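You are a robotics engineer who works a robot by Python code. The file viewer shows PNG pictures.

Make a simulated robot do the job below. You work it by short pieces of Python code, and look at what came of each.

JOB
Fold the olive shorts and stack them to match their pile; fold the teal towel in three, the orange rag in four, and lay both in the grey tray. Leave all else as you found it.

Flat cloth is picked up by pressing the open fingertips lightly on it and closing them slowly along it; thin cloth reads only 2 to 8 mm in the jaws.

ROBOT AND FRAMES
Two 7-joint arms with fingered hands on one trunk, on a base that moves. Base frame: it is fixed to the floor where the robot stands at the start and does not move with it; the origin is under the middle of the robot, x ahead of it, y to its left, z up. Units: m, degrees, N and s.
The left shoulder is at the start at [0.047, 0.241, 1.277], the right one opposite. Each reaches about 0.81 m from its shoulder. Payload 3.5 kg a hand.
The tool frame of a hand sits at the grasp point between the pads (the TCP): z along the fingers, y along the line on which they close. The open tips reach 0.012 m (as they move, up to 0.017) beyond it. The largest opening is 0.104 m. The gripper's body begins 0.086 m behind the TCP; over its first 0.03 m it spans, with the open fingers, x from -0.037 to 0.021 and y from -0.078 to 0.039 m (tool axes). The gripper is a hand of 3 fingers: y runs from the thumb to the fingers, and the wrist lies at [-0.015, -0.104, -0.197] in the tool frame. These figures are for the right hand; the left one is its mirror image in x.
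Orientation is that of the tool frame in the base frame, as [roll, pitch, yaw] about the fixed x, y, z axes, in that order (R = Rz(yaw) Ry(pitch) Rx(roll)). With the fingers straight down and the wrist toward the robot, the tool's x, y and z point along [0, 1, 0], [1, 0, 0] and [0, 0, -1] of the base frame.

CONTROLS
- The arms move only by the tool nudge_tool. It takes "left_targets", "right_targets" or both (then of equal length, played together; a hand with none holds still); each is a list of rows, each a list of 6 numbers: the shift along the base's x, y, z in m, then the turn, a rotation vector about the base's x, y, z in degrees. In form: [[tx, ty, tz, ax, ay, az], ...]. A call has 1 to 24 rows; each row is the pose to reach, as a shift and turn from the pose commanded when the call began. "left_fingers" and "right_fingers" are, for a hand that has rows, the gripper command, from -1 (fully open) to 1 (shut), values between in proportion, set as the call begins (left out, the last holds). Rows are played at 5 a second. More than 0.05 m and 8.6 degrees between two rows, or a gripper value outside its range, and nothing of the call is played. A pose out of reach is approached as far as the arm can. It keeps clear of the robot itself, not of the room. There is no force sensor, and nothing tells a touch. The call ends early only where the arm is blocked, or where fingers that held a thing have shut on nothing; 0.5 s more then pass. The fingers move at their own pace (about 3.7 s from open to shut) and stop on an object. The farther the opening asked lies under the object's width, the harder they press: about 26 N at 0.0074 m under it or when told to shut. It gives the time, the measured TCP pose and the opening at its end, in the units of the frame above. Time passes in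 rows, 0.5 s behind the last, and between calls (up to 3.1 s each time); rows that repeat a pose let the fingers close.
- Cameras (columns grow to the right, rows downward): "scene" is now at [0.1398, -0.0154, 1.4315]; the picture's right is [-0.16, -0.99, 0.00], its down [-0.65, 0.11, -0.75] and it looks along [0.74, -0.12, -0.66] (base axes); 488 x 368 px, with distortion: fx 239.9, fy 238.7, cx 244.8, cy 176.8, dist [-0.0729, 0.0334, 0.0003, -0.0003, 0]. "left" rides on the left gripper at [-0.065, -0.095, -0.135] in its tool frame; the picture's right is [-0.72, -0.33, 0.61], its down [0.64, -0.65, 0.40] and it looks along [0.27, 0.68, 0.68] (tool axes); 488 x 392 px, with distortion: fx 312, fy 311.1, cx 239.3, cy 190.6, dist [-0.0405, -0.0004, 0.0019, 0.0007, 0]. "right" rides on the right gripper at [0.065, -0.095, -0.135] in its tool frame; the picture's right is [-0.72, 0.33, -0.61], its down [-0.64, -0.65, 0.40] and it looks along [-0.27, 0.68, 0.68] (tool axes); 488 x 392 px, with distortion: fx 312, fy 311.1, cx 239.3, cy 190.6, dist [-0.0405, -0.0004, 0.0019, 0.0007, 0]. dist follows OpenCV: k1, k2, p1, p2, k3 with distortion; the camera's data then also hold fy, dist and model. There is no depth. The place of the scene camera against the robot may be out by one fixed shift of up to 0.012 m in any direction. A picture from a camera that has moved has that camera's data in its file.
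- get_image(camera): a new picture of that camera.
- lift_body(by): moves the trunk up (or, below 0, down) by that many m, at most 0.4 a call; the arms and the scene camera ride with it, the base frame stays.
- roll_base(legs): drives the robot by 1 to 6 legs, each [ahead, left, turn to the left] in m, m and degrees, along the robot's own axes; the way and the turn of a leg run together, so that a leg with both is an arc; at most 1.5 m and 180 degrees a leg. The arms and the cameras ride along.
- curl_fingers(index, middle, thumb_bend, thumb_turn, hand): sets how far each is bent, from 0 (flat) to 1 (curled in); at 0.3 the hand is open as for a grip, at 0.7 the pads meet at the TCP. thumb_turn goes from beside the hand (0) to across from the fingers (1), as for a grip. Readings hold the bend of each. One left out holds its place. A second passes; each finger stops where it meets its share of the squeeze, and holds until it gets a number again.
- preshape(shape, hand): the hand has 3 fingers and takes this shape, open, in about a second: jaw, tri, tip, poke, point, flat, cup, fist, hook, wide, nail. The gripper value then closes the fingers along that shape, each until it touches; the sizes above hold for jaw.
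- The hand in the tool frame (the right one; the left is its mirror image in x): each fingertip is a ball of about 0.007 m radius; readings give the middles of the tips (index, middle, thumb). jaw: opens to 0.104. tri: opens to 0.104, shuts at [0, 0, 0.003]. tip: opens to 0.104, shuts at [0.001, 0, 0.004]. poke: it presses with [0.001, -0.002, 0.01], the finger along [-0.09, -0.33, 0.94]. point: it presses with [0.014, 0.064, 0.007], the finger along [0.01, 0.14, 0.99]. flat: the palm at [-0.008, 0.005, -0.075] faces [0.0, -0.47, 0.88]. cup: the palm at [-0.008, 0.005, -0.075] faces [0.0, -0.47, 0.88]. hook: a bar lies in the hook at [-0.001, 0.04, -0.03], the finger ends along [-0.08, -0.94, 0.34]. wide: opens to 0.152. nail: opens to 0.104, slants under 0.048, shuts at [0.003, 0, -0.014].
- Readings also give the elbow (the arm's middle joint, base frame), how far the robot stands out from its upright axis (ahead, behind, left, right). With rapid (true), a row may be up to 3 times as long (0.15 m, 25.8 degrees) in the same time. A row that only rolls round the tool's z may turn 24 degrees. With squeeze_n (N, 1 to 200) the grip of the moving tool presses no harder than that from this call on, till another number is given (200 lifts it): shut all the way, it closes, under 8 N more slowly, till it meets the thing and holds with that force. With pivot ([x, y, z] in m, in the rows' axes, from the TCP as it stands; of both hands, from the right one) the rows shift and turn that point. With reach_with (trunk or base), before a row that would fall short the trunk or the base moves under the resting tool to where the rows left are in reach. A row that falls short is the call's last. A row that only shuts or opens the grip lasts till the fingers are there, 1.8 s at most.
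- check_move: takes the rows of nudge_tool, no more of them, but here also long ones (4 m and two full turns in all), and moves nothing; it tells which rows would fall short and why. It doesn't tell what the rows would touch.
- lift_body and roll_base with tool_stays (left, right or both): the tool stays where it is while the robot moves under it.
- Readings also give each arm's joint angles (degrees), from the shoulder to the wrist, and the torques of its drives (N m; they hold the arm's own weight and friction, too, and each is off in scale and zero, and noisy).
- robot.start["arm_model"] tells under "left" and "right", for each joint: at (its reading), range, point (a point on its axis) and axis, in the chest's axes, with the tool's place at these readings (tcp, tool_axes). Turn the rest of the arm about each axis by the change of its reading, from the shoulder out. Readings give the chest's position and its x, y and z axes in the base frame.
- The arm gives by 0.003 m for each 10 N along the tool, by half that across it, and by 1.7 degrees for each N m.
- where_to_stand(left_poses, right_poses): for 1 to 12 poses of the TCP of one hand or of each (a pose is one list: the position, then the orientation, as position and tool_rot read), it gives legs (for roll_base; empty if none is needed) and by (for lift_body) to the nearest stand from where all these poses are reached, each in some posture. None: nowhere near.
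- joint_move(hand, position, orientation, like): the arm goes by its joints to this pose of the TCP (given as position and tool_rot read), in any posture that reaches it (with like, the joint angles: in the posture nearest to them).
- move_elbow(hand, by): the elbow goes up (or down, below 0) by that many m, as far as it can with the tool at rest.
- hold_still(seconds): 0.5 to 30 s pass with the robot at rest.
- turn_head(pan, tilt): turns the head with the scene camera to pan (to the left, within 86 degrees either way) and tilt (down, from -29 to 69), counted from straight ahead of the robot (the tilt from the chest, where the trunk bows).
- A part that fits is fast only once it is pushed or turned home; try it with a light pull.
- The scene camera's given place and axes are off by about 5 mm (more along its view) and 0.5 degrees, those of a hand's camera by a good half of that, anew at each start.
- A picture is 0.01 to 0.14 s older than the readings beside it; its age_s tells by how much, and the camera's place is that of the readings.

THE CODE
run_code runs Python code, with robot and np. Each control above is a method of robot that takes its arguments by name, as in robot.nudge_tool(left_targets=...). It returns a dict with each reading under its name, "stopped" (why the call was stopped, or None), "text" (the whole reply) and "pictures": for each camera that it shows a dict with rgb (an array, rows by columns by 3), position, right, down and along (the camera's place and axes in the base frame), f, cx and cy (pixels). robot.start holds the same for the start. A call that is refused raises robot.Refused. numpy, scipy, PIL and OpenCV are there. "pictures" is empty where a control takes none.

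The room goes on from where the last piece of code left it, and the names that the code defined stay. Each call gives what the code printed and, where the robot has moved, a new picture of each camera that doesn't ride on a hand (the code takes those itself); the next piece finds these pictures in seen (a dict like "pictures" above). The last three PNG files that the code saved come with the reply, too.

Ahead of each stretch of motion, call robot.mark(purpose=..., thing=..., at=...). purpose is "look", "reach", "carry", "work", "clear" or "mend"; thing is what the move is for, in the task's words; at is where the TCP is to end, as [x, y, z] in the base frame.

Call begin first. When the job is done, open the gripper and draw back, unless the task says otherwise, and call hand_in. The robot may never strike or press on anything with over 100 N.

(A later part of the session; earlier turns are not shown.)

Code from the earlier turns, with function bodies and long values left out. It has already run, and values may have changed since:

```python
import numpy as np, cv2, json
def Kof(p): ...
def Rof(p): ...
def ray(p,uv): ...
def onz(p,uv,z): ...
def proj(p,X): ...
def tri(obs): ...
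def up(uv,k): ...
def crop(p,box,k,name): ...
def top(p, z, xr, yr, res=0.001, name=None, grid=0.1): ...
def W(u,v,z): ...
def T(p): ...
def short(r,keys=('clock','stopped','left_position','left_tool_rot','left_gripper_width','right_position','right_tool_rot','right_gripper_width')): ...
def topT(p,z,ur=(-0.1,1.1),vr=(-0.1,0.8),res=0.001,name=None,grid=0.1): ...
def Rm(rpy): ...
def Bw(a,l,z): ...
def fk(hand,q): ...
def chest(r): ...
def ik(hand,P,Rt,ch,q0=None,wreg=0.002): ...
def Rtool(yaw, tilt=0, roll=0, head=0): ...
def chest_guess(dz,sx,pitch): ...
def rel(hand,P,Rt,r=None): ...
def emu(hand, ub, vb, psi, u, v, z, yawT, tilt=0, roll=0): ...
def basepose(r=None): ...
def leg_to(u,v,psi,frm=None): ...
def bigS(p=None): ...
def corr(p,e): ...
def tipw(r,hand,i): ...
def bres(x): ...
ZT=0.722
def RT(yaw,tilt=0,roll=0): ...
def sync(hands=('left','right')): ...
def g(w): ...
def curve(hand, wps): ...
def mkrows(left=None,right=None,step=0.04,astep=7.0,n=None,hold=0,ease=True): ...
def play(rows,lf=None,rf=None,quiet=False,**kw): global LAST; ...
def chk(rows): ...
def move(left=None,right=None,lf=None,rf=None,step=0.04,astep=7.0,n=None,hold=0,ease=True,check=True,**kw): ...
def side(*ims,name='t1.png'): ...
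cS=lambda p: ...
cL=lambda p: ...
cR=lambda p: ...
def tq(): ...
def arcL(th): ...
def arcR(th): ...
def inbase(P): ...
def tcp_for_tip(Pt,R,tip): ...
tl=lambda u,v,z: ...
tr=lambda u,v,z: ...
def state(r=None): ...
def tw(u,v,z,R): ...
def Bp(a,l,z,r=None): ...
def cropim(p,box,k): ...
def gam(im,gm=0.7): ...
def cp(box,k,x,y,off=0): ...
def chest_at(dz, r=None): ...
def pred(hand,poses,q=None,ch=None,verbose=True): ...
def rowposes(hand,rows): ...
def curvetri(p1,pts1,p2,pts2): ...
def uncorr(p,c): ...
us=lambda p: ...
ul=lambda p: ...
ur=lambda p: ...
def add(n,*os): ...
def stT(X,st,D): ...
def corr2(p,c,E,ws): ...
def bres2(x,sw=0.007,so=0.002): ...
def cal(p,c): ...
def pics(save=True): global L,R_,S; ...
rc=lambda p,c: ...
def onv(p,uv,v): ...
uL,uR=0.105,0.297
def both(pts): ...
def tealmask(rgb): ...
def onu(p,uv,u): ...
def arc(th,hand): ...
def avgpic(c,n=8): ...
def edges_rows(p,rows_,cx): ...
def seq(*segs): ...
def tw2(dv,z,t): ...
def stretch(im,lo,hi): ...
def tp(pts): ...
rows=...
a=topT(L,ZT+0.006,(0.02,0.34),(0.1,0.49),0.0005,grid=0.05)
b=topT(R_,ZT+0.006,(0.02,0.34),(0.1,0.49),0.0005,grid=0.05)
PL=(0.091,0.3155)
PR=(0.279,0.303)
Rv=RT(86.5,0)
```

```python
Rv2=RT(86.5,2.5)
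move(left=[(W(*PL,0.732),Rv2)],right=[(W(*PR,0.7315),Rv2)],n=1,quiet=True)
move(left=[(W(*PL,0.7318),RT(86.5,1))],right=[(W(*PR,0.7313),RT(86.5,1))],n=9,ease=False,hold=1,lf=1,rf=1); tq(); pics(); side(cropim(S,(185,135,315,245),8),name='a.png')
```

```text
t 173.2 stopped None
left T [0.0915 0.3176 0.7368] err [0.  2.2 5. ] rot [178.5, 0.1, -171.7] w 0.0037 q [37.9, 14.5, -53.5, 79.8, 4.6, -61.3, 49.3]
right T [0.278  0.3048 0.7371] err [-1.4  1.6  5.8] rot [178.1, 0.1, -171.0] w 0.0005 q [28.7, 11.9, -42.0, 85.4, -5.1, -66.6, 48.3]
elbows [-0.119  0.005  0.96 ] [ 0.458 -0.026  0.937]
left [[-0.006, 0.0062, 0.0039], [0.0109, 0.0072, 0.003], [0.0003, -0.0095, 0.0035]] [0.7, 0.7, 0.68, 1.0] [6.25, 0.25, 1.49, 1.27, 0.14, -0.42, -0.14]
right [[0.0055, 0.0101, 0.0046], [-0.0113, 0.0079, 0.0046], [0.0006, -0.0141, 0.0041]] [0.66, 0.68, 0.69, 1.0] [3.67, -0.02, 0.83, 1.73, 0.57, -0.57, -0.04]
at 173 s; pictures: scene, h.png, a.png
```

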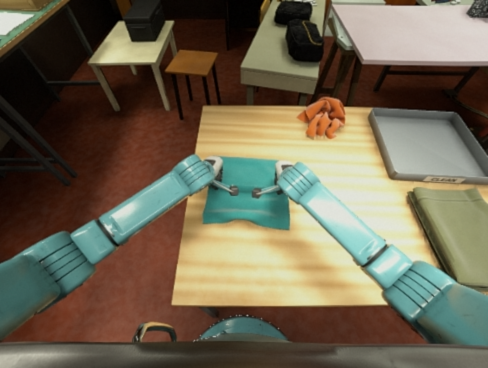

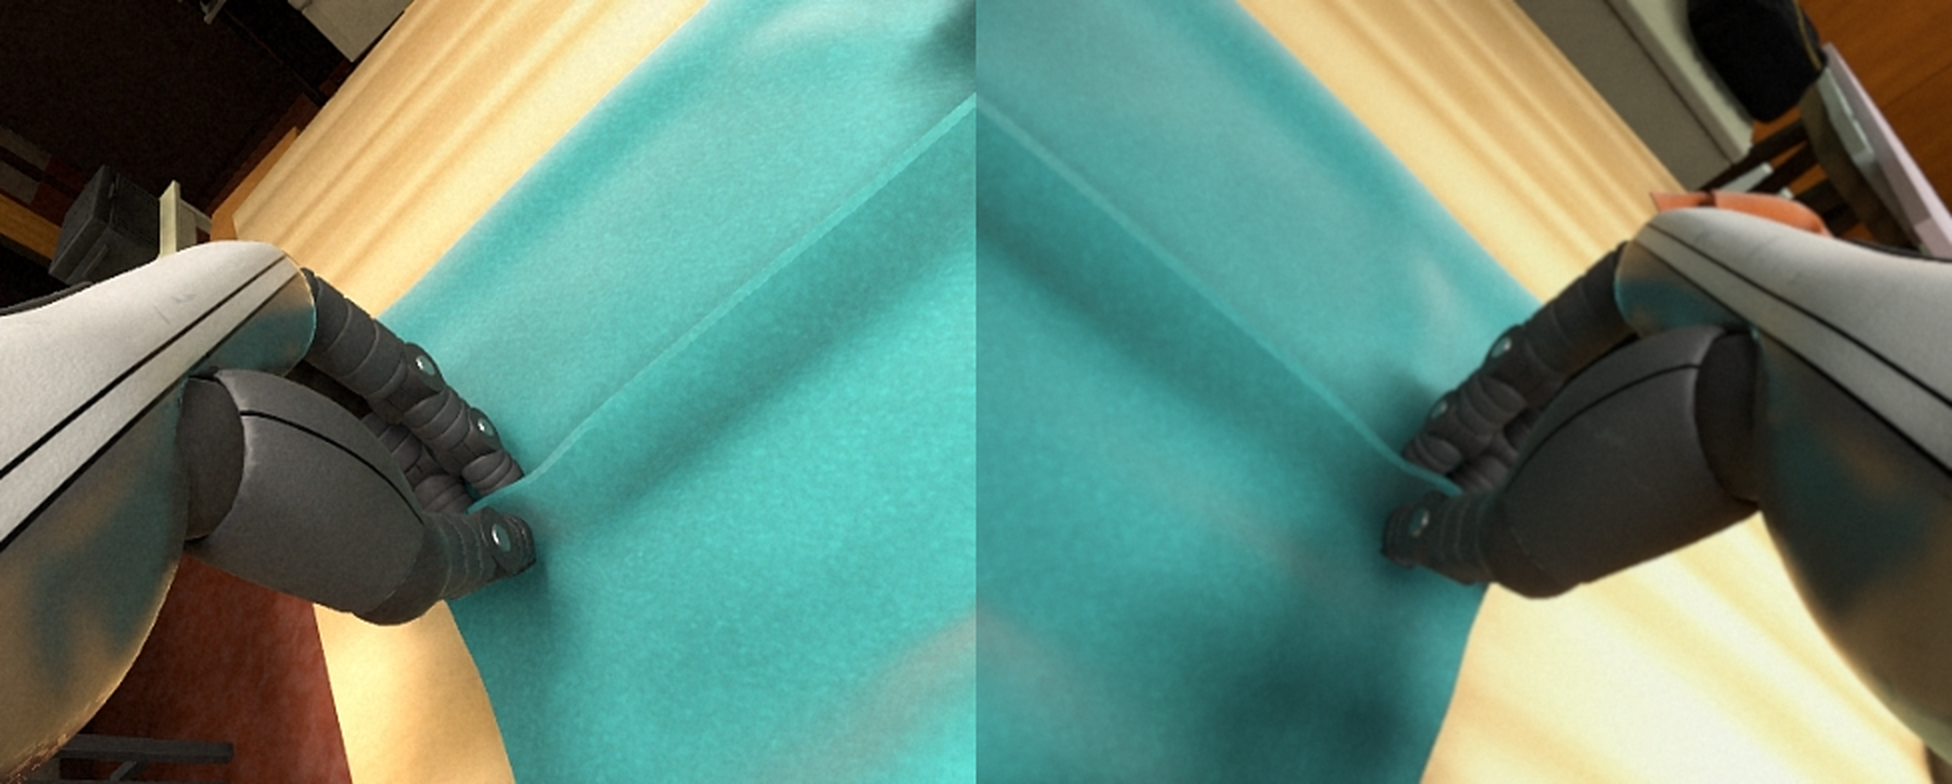

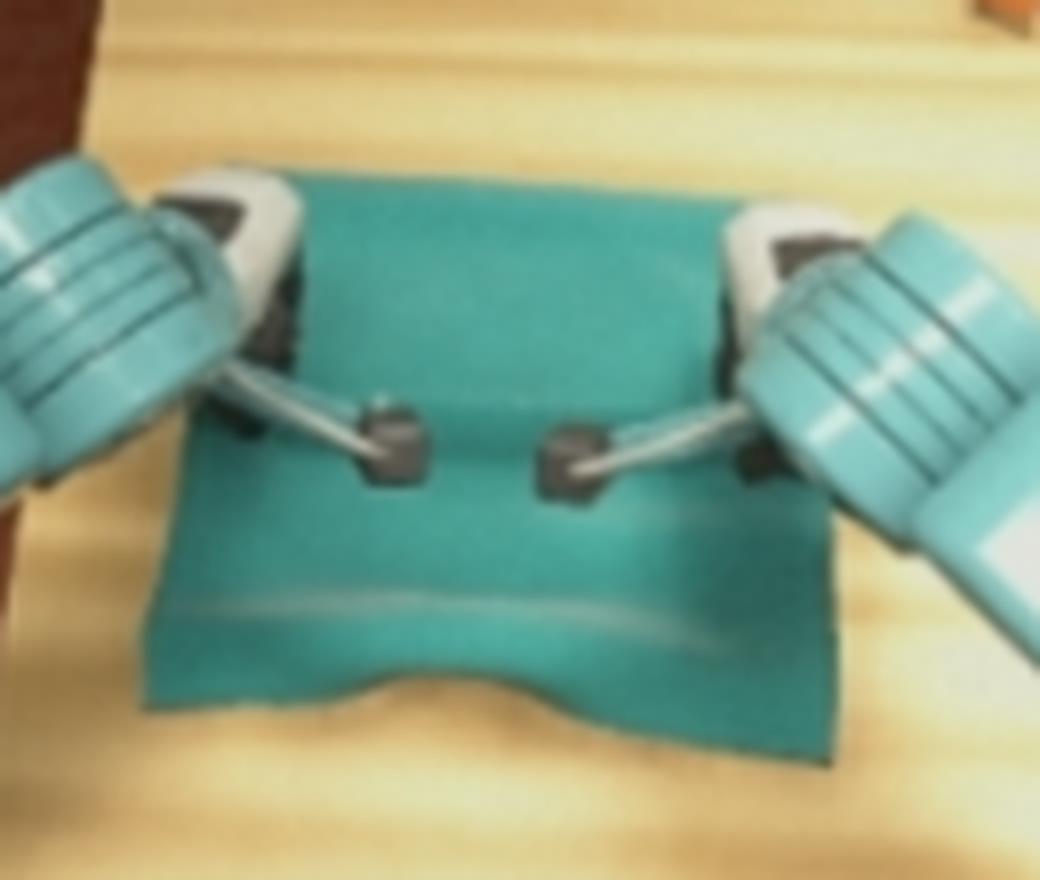

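```python
S20=S
im=topT(S,ZT+0.004,(0,0.4),(0.1,0.5),0.0005,name='t1.png',grid=0.05)
for n,xy,z in (('HL',(143,710),ZT+.002),('HR',(833,766),ZT+.002),('K1',(300,172),ZT+.012),('K2',(720,202),ZT+.012),('crest',(480,405),0.748)): print(n,T(onz(S,cp((185,135),8,*xy),z)).round(3))
curvetri(L,[up(a,2) for a in [(560,452),(700,330),(900,160)]],S,[cp((185,135),8,x,y) for x,y in [(200,385),(310,392),(480,402),(700,420),(800,430)]])
```

```text
HL [0.06  0.191 0.724]
HR [0.298 0.174 0.724]
K1 [0.099 0.427 0.734]
K2 [0.271 0.414 0.734]
crest [0.175 0.304 0.748]
[280. 226.] [0.1149 0.3244 0.7243] [0.0, 0.0]
[350. 165.] [0.1644 0.3061 0.7481] [0.0002, 0.0002]
[450.  80.] [0.2093 0.2919 0.7648] [0.0001, 0.0001]
at 173 s; pictures: t1.png
```

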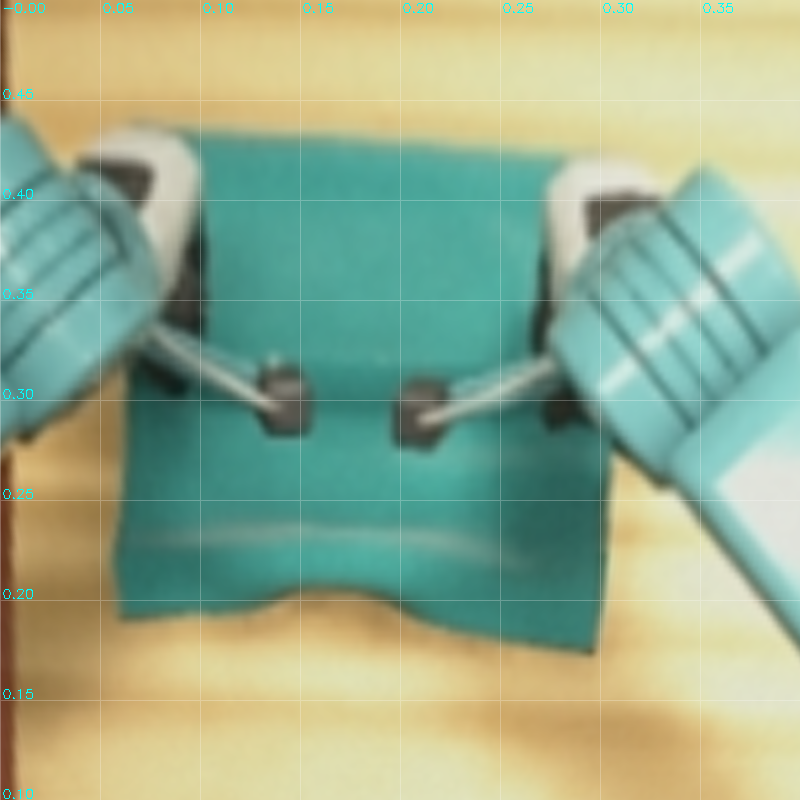

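```python
robot.mark(purpose='work',thing='teal towel: lift at the second fold line',at=list(W(0.28,0.46,0.98)))
def tp(pts,yaw=88): return dict(left=[(W(uL,v+0.004,z),RT(yaw,t)) for v,z,t in pts],right=[(W(uR,v-0.004,z),RT(yaw,t)) for v,z,t in pts])
uL,uR=0.091,0.2795
move(**tp([(0.31,0.80,4),(0.33,0.89,14),(0.44,0.98,30)]),step=0.028); tq()
pics(); side(gam(cropim(S,(170,50,330,170),8)),name='a.png')
```

```text
t 176.5 stopped None
left T [0.0912 0.4442 0.9803] err [0.2 0.2 0.3] rot [150.3, -0.3, -169.8] w 0.0 q [53.9, 14.1, -47.5, 89.8, -4.6, -64.6, 49.5]
right T [0.2796 0.436  0.9804] err [ 0.1 -0.   0.4] rot [150.0, 0.0, -169.9] w 0.0 q [47.0, 11.7, -38.4, 94.3, -10.8, -67.9, 44.6]
elbows [-0.12   0.068  1.017] [0.458 0.052 0.992]
left [[-0.006, 0.0062, 0.0039], [0.0104, 0.0056, 0.0023], [0.0001, -0.0098, 0.0027]] [0.7, 0.71, 0.69, 1.0] [13.45, -0.52, 4.32, 3.8, -0.93, 0.59, 0.04]
right [[0.0067, 0.0074, 0.0046], [-0.0121, 0.0055, 0.0037], [0.0012, -0.008, 0.0028]] [0.68, 0.71, 0.7, 1.0] [9.74, -0.15, 5.0, 5.34, -0.76, 0.42, 0.08]
at 177 s; pictures: scene, h.png, a.png
```

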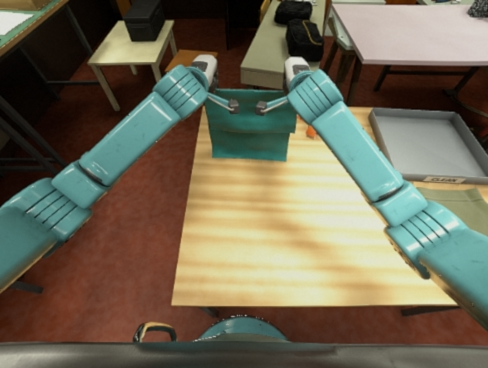

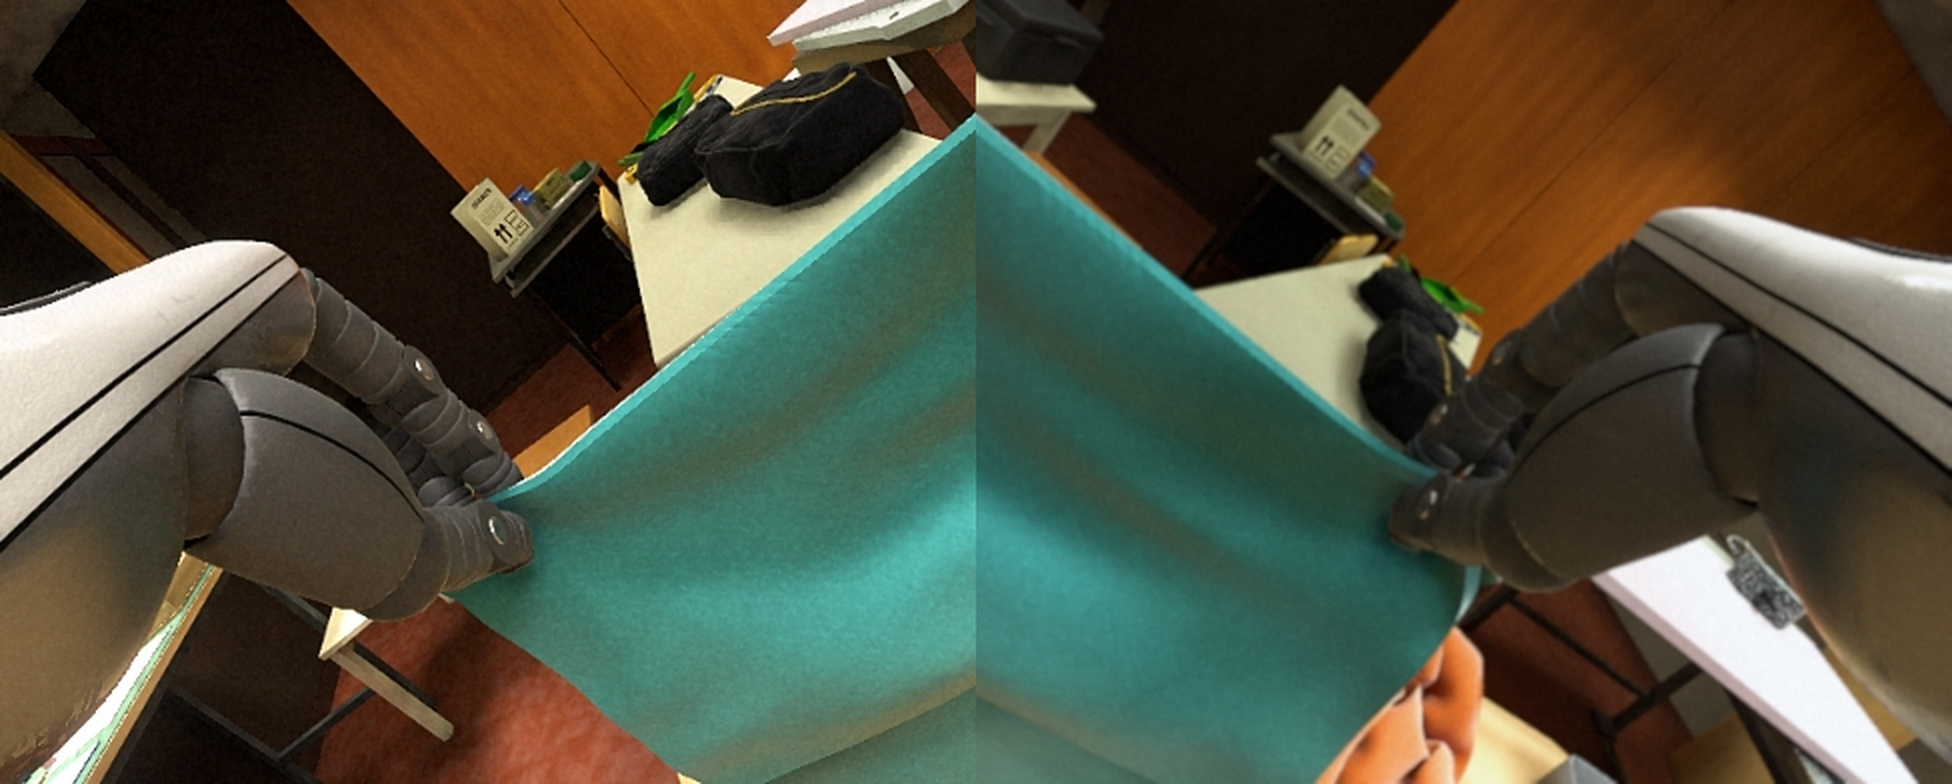

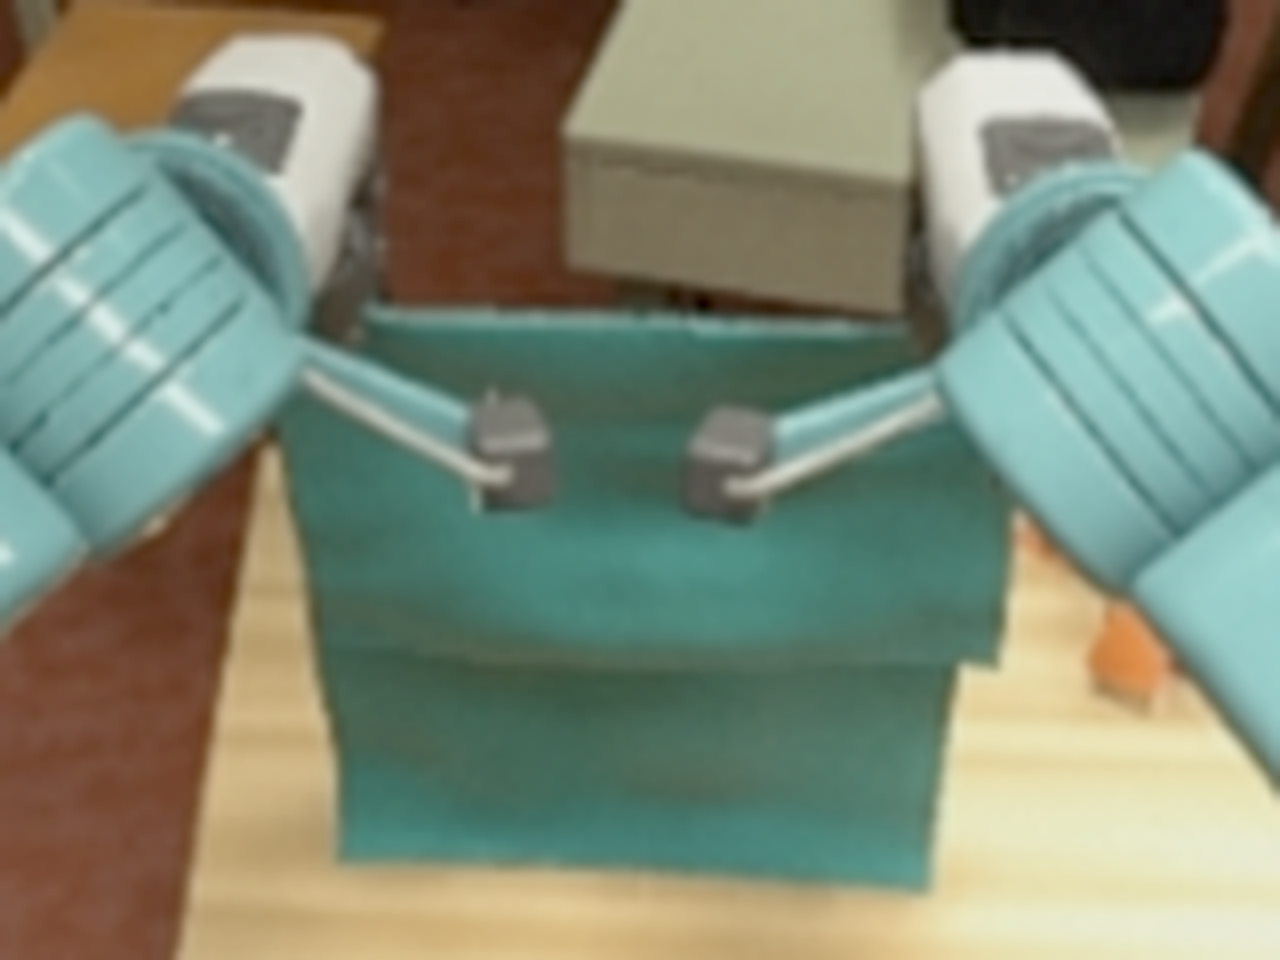

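```python
S,L,R_=pics(save=True)
bigS()
print(state())
import inspect
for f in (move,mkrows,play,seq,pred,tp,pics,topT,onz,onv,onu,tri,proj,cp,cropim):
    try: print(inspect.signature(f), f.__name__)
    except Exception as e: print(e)
```

```text
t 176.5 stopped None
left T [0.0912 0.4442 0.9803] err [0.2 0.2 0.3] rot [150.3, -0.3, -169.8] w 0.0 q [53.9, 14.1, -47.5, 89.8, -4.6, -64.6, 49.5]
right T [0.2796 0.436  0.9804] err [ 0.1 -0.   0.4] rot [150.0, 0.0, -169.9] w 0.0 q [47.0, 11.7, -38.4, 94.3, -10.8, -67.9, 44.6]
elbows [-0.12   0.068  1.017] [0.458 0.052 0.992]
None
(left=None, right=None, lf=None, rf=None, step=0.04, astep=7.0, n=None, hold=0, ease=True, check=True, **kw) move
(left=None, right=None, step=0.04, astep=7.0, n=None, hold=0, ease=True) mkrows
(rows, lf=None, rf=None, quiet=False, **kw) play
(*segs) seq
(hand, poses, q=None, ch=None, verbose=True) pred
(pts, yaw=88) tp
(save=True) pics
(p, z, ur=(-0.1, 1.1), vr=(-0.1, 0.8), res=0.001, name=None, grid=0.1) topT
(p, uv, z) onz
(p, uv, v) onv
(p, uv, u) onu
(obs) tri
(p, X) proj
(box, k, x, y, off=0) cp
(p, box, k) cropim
at 178 s; pictures: h.png, s1.png
```

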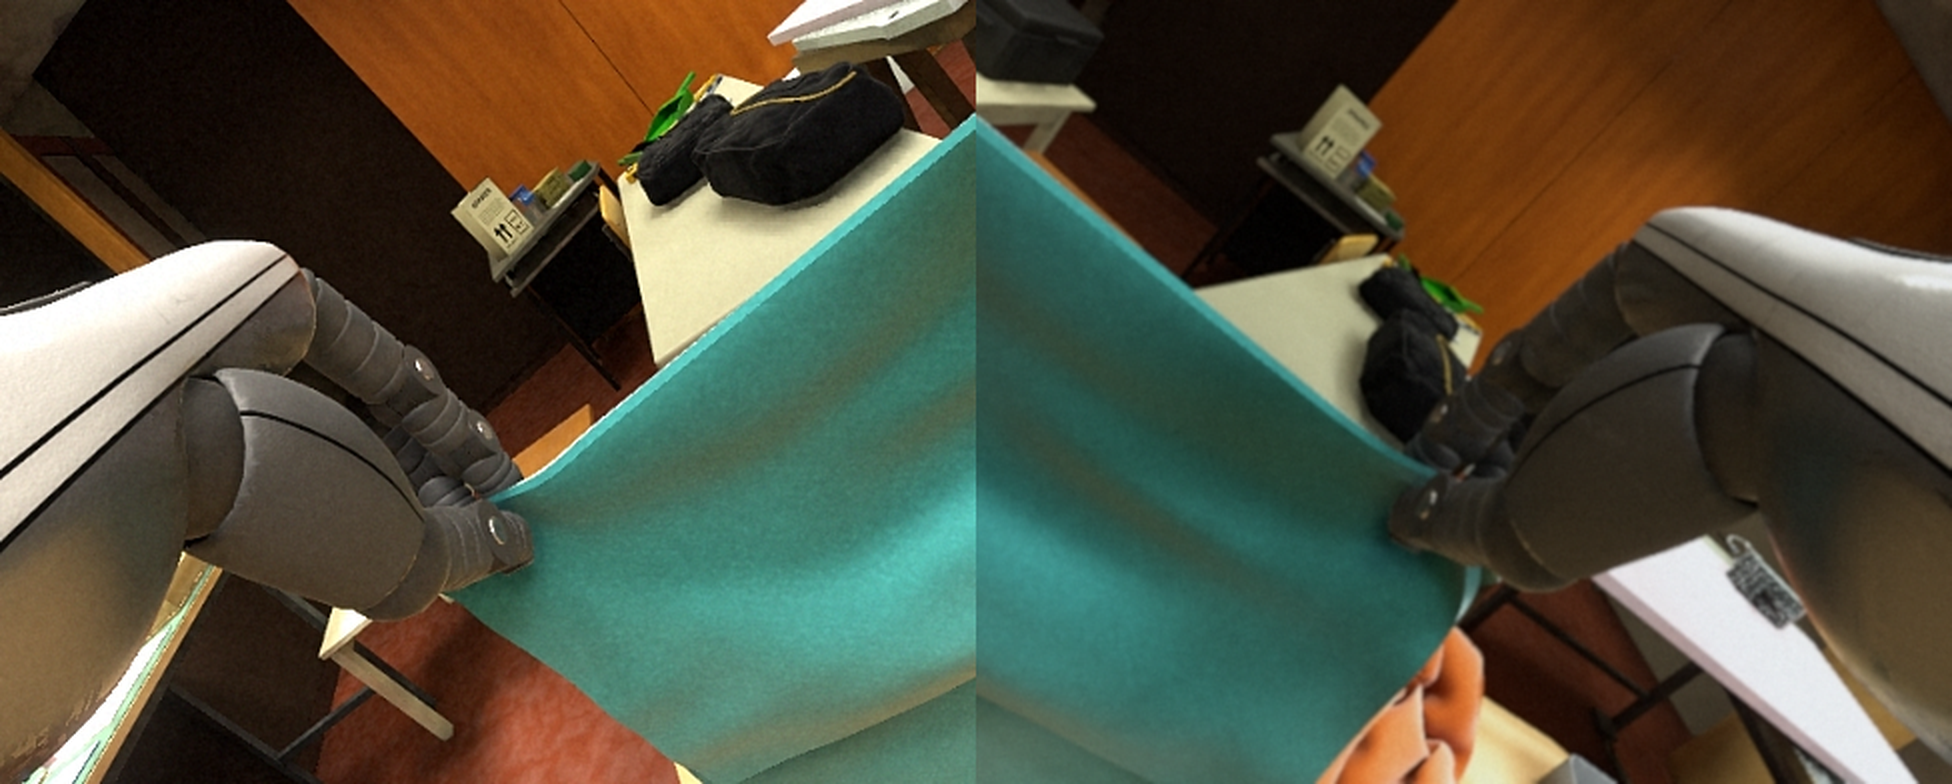

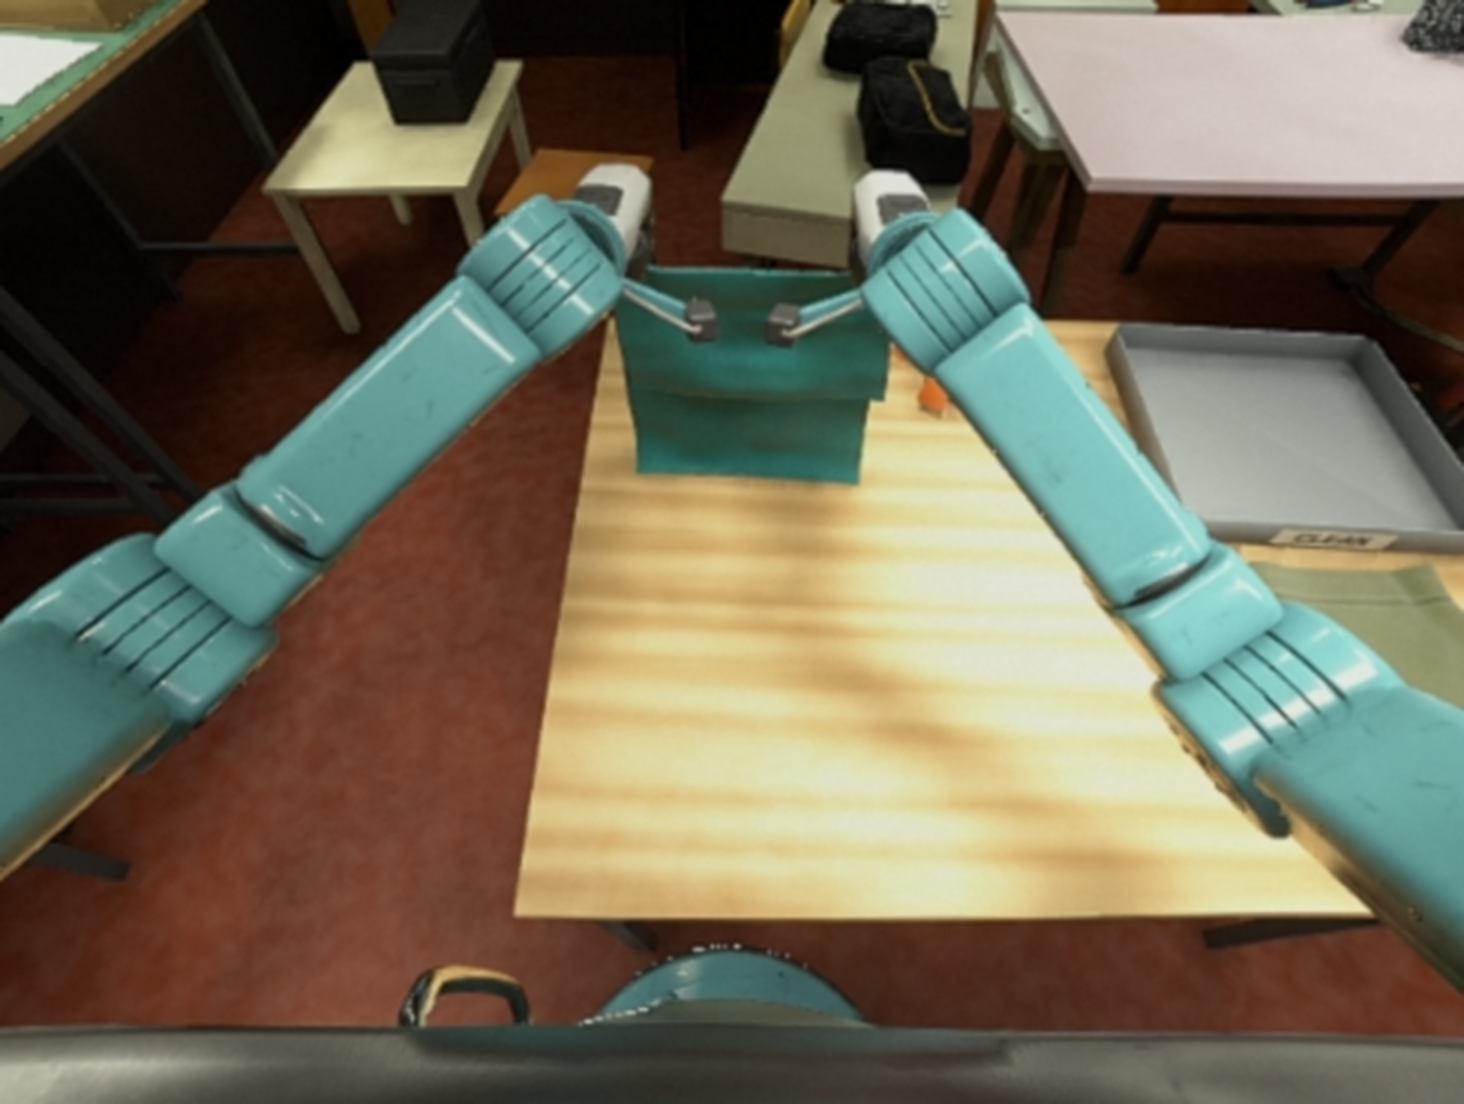

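```python
print('start in table frame',T(np.array([0,0,0.])), T(np.array([1,0,0.])))
print(basepose())
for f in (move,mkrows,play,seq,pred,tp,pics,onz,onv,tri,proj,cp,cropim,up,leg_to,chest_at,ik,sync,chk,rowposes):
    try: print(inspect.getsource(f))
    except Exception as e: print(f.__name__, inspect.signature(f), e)
from PIL import Image
box=(190,75,320,175)
im=cropim(S,box,9)
print(type(im))
```

```text
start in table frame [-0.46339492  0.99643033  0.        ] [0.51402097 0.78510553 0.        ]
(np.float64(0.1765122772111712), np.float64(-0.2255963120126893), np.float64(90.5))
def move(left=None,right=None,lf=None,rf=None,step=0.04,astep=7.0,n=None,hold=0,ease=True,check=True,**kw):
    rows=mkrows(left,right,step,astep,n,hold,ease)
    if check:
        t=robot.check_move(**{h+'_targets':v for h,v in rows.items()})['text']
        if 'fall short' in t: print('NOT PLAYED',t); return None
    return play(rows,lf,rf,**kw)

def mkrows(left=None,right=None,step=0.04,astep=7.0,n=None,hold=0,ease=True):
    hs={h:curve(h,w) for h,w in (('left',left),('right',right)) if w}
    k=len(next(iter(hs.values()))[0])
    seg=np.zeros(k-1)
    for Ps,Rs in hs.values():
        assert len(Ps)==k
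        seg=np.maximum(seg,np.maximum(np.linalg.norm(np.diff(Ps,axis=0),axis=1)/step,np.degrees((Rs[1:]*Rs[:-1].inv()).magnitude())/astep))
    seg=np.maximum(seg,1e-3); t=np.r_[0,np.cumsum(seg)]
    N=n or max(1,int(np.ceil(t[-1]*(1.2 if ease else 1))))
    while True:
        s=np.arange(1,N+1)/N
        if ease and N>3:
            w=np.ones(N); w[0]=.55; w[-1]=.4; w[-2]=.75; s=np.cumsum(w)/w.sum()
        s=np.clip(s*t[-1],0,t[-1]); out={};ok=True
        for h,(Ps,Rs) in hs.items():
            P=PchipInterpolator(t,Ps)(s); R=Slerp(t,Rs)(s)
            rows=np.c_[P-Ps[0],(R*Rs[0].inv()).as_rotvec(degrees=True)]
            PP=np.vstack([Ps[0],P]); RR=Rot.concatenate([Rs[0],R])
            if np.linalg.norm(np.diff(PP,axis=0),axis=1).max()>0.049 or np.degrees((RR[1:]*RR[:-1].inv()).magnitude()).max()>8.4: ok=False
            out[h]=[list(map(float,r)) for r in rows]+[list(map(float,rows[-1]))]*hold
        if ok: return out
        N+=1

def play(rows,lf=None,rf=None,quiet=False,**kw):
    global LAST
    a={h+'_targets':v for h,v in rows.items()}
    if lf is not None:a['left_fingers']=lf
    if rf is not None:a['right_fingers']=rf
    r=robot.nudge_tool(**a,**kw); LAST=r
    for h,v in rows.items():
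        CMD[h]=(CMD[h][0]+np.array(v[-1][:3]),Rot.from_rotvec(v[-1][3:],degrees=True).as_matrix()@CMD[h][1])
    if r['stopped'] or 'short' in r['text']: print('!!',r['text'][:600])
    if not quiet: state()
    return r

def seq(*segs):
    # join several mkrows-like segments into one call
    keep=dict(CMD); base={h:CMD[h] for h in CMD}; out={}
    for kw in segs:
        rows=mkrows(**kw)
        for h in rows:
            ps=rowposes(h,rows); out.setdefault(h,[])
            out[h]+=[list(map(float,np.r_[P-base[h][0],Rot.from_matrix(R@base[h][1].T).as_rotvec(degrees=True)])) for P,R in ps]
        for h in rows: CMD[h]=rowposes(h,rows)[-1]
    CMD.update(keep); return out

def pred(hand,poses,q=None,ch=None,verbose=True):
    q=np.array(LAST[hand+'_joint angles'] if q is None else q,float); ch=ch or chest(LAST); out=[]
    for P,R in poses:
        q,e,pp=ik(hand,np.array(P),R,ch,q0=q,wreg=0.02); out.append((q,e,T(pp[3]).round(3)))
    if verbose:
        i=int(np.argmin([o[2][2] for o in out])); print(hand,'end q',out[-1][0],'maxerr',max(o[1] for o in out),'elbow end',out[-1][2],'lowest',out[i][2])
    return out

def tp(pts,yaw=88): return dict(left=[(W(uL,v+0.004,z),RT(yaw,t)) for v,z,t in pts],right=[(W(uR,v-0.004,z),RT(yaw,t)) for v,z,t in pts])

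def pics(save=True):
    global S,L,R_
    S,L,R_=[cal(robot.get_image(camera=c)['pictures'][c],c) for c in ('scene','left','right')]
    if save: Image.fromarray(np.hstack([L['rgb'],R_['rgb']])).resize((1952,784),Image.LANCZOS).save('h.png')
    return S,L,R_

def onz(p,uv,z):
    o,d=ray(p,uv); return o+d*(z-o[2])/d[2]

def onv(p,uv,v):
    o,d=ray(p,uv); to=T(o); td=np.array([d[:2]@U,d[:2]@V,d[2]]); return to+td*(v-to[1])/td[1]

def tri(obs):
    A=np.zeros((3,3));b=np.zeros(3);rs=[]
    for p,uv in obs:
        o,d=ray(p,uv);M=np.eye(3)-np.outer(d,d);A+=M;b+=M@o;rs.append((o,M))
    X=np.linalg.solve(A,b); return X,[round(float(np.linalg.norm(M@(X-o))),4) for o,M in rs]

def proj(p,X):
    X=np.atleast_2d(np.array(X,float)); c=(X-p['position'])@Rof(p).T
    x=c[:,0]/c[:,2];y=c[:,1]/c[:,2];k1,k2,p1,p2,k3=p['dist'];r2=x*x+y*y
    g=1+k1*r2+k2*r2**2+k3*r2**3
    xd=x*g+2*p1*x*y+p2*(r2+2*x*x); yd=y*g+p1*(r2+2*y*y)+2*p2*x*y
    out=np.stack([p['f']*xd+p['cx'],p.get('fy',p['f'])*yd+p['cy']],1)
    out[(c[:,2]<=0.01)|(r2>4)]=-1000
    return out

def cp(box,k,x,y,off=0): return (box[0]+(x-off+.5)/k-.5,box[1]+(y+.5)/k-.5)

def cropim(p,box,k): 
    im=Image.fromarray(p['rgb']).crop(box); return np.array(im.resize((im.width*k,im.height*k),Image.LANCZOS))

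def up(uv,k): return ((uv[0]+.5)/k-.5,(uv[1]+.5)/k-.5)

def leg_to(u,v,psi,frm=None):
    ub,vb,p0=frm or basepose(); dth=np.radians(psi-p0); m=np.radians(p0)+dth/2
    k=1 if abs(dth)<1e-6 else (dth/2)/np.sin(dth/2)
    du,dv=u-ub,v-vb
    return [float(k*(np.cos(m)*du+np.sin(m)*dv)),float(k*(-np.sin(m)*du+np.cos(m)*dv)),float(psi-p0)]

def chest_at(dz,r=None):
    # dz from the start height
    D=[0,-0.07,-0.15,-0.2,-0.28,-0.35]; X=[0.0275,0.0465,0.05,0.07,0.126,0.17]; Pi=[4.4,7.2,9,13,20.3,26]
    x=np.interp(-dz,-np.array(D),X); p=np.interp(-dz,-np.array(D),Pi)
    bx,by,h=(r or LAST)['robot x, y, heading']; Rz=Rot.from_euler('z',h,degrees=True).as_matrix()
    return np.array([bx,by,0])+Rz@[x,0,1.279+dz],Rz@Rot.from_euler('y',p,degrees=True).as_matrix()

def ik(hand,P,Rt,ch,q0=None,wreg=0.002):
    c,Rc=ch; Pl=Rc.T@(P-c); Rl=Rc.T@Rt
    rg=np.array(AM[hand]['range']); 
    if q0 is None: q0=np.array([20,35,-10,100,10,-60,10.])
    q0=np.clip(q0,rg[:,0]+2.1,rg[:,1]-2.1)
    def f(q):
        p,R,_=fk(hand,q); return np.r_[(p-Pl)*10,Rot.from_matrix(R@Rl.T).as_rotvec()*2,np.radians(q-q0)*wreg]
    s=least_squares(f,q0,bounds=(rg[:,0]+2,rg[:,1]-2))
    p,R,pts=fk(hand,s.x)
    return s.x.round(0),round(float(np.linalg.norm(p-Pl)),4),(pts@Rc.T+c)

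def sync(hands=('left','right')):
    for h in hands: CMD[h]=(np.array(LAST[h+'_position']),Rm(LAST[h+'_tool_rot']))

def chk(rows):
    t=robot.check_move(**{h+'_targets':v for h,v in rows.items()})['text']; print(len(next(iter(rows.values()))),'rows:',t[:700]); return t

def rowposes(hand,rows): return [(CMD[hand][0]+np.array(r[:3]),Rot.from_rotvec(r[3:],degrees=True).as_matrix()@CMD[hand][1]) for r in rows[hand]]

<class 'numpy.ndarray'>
at 178 s; pictures: none, as the robot has not moved
```

```python
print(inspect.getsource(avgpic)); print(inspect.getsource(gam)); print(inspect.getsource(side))
Sa=avgpic('scene')
box=(190,75,320,175)
Image.fromarray(gam(cropim(Sa,box,10))).save('c.png')
print(T(Sa['position']))
```

```text
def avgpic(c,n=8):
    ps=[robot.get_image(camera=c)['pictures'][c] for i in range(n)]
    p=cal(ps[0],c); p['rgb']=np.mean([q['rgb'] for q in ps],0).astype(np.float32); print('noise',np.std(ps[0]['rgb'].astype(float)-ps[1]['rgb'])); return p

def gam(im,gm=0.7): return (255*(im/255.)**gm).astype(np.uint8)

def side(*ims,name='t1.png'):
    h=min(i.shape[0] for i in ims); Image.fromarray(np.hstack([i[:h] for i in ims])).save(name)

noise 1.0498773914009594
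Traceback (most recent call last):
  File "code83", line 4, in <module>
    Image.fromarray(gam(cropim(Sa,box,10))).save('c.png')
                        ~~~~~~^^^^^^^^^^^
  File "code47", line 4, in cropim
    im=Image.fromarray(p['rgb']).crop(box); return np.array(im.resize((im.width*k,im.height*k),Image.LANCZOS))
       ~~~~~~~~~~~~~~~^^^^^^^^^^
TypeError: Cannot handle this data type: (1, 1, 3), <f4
at 178 s; pictures: none, as the robot has not moved
```

```python
Sa['rgb']=np.clip(Sa['rgb'],0,255).astype(np.uint8)
box=(190,75,320,175)
Image.fromarray(gam(cropim(Sa,box,10))).save('c.png')
print(T(Sa['position']))
```

```text
[ 0.18081016 -0.08000444  1.3415189 ]
at 178 s; pictures: c.png
```

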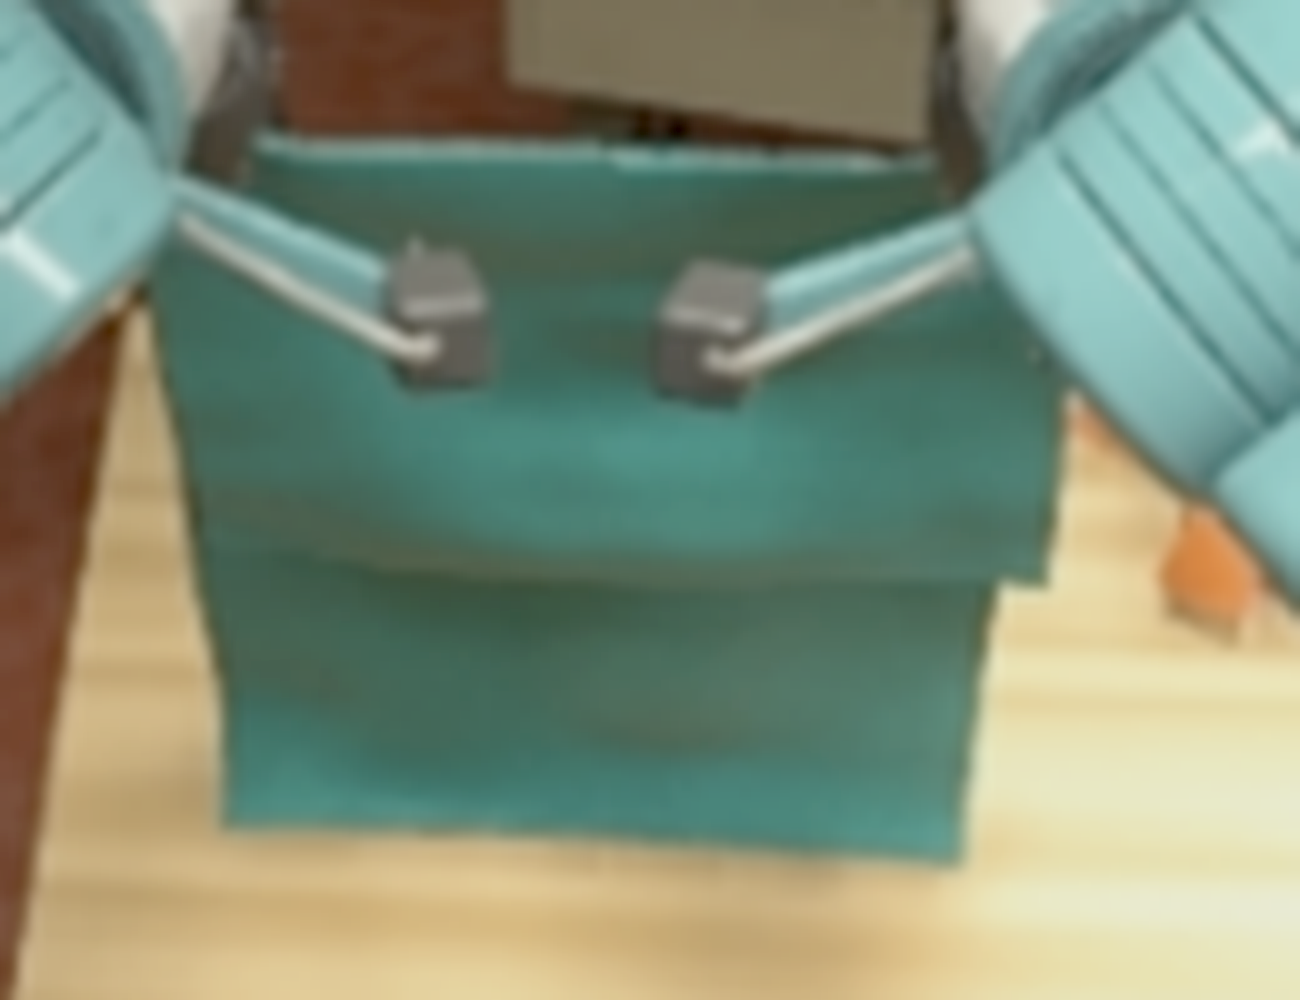

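```python
bl,br=cp(box,10,222,826),cp(box,10,961,865)
for z in (0.724,0.735,0.75,0.765):
    a,b=T(onz(Sa,bl,z)),T(onz(Sa,br,z)); print(z,a.round(4),b.round(4),np.linalg.norm(a-b).round(4))
hl,hr=cp(box,10,203,545),cp(box,10,1046,586)
for v in (0.42,0.44,0.46,0.48):
    a,b=onv(Sa,hl,v+0.004),onv(Sa,hr,v-0.004); print(v,a.round(4),b.round(4),np.linalg.norm(a-b).round(4), onv(Sa,cp(box,10,640,590),v).round(4))
print('crest',onv(Sa,cp(box,10,600,148),0.435))
# hand camera pixel of H edge
print(onv(L,up((735,778),2),0.45),onv(L,up((975,680),2),0.45),onv(R_,up((0,682),2),0.45),onv(R_,up((1200-976,775),2),0.45))
print(onv(L,up((735,778),2),0.47),onv(L,up((975,680),2),0.47),onv(R_,up((0,682),2),0.47),onv(R_,up((1200-976,775),2),0.47))
```

```text
0.724 [0.0639 0.4306 0.724 ] [0.3094 0.4175 0.724 ] 0.2458
0.735 [0.066  0.4215 0.735 ] [0.3071 0.4087 0.735 ] 0.2414
0.75 [0.0689 0.4091 0.75  ] [0.304  0.3966 0.75  ] 0.2355
0.765 [0.0717 0.3967 0.765 ] [0.3009 0.3845 0.765 ] 0.2295
0.42 [0.074  0.424  0.8588] [0.3156 0.416  0.8542] 0.2418 [0.1996 0.42   0.8464]
0.44 [0.0697 0.444  0.8396] [0.321  0.436  0.8345] 0.2515 [0.2004 0.44   0.8265]
0.46 [0.0655 0.464  0.8205] [0.3265 0.456  0.8149] 0.2612 [0.2011 0.46   0.8067]
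0.48 [0.0613 0.484  0.8013] [0.3319 0.476  0.7952] 0.2708 [0.2019 0.48   0.7869]
crest [0.1857143  0.435      0.98453175]
[0.07477158 0.45       0.83163158] [0.16111991 0.45       0.8104562 ] [0.22090178 0.45       0.80961354] [0.30644352 0.45       0.82065575]
[0.0646168 0.47      0.8037495] [0.1620042  0.47       0.77986699] [0.22218177 0.47       0.78005501] [0.31838228 0.47       0.7924731 ]
at 178 s; pictures: none, as the robot has not moved
```

```python
from PIL import ImageDraw
import time
def strip_sim(path,LH=0.145,LL=0.265,Lb=0.02,mu=0.6,muc=0.8,th=0.004,ds=0.008,dt=2.5e-4,nshot=8,curlH=0.6,creaseF=(0.13,0.5),walls=None):
    # path: rows (t,v,z,tilt) of TCP, floor z=0 ; near side (thumb) = H
    path=np.array(path,float); G=9.81; B=G*Lb**3; EA=200.
    nH=int(round((LH-0.012)/ds)); nL=int(round((LL-0.012)/ds))
    lH=(LH-0.012)/nH; lL=(LL-0.012)/nL
    def clamp(t):
        v,z,ti=[np.interp(t,path[:,0],path[:,k]) for k in (1,2,3)]; a=np.radians(ti)
        d=np.array([np.sin(a),-np.cos(a)]); n=np.array([np.cos(a),np.sin(a)]); p=np.array([v,z])
        return np.array([p-n*th/2,p-n*th/2+d*lH,p+n*th/2,p+n*th/2+d*lL])
    c=clamp(0); XH=np.vstack([c[0],c[1]+np.outer(np.arange(nH),[0,-lH])]); XL=np.vstack([c[2],c[3]+np.outer(np.arange(nL),[0,-lL])])
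    XL[2:,0]+=0.002
    X=np.vstack([XH,XL]); N=len(X); Vv=np.zeros_like(X); o=nH+1
    sa=np.r_[np.arange(nH),o+np.arange(nL)]; sb=sa+1; l0=np.r_[[lH]*nH,[lL]*nL]
    e1=np.r_[np.arange(nH-1),nH+np.arange(nL-1)]; e2=e1+1
    th0=np.zeros(len(e1)); th0[nH-3]=curlH
    k=nH-1+int(round((creaseF[0]-0.012)/lL))-1; th0[k]=-creaseF[1]/2; th0[k+1]=-creaseF[1]/2
    fix=[0,1,o,o+1]; m=ds; kc=5*m*G/4e-4
    I,J=np.meshgrid(np.arange(N),np.arange(len(sa)),indexing='ij'); okp=~(((I<o)==(sa[J]<o))&(np.abs(I-sa[J]-0.5)<2))
    shots=[]; nst=int(path[-1,0]/dt); marks=set(np.linspace(0,nst-1,nshot+1).astype(int)[1:])
    for it in range(nst):
        t=it*dt
        if it%20==0:
            c0=clamp(t); cv=(clamp(t+20*dt)-c0)/(20*dt); X[fix]=c0
            mid=(X[sa]+X[sb])/2; D=np.linalg.norm(X[:,None]-mid[None],axis=2); pi,pj=np.nonzero((D<0.011)&okp)
        Vv[fix]=cv
        F=np.zeros_like(X); F[:,1]-=m*G; F-=m*6*Vv
        E=X[sb]-X[sa]; ln=np.sqrt((E*E).sum(1)); Tn=E/ln[:,None]; Nn=np.c_[-Tn[:,1],Tn[:,0]]
        fs=(EA*(ln-l0)/l0+2.0*((Vv[sb]-Vv[sa])*Tn).sum(1))[:,None]*Tn
        ang=np.arctan2(Tn[e1,0]*Tn[e2,1]-Tn[e1,1]*Tn[e2,0],(Tn[e1]*Tn[e2]).sum(1))
        M=B/ds*(ang-th0); tq_=np.zeros(len(sa)); tq_[e1]+=M; tq_[e2]-=M
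        fb=(tq_/ln)[:,None]*Nn
        F[sa]+=fs-fb; F[sb]+=-fs+fb
        pen=np.maximum(th/2-X[:,1],0); fn=kc*pen; F[:,1]+=fn-(pen>0)*m*100*Vv[:,1]
        F[:,0]-=np.clip(Vv[:,0]*m/dt*0.5,-mu*fn,mu*fn)
        if len(pi):
            r=X[pi]-X[sa[pj]]; s=np.clip((r*Tn[pj]).sum(1)/ln[pj],0,1); dv=r-E[pj]*s[:,None]; dd=np.sqrt((dv*dv).sum(1))+1e-9
            a=dd<th
            if a.any():
                i,j,s=pi[a],pj[a],s[a]; n=dv[a]/dd[a,None]; f=kc*0.7*(th-dd[a]); tt=np.c_[-n[:,1],n[:,0]]
                vr=Vv[i]-(Vv[sa[j]]*(1-s[:,None])+Vv[sb[j]]*s[:,None])
                ft=-np.clip((vr*tt).sum(1)*m/dt*0.12,-muc*f,muc*f)
                ff=n*(f-m*40*(vr*n).sum(1))[:,None]+tt*ft[:,None]
                np.add.at(F,i,ff); np.add.at(F,sa[j],-ff*(1-s[:,None])); np.add.at(F,sb[j],-ff*s[:,None])
        Vv+=F/m*dt; Vv[fix]=cv; X+=Vv*dt
        if it in marks: shots.append((X[:o].copy(),X[o:].copy(),t))
    return shots
def draw_shots(shots,vr=(-0.08,0.22),zr=0.3,k=1000,cols=6):
    w=int((vr[1]-vr[0])*k); h=int(zr*k); rows=(len(shots)+cols-1)//cols
    im=Image.new('RGB',(w*cols,(h+10)*rows),'white'); d=ImageDraw.Draw(im)
    for n,(H,Lg,t) in enumerate(shots):
        ox,oy=(n%cols)*w,(n//cols)*(h+10)
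        f=lambda P:[(ox+(p[0]-vr[0])*k,oy+h-p[1]*k) for p in P]
        for v in np.arange(-0.05,0.21,0.05): d.line(f([(v,0),(v,-0.006 if abs(v)>1e-6 else -0.01)]),fill='black')
        d.line(f([(vr[0]+0.005,0),(vr[1]-0.005,0)]),fill='gray'); d.line(f(H),fill='red',width=2); d.line(f(Lg),fill='blue',width=2); d.text((ox+5,oy+5),'%.1f'%t,fill='black')
    return im
t0=time.time()
pA=[(0,0.0,0.28,30),(0.4,0.01,0.255,30),(1.6,0.155,0.15,30),(2.2,0.10,0.14,30),(3.6,-0.01,0.02,30),(4.0,-0.01,0.02,30)]
sh=strip_sim(pA,nshot=12); print(time.time()-t0)
draw_shots(sh).save('sim.png'); print(sh[-1][0][-1],sh[-1][1][-1],sh[-1][1][:,0].max())
```

```text
2.6628448963165283
[0.11449515 0.00957865] [0.01556608 0.00144236] 0.12119074247019941
at 178 s; pictures: sim.png
```

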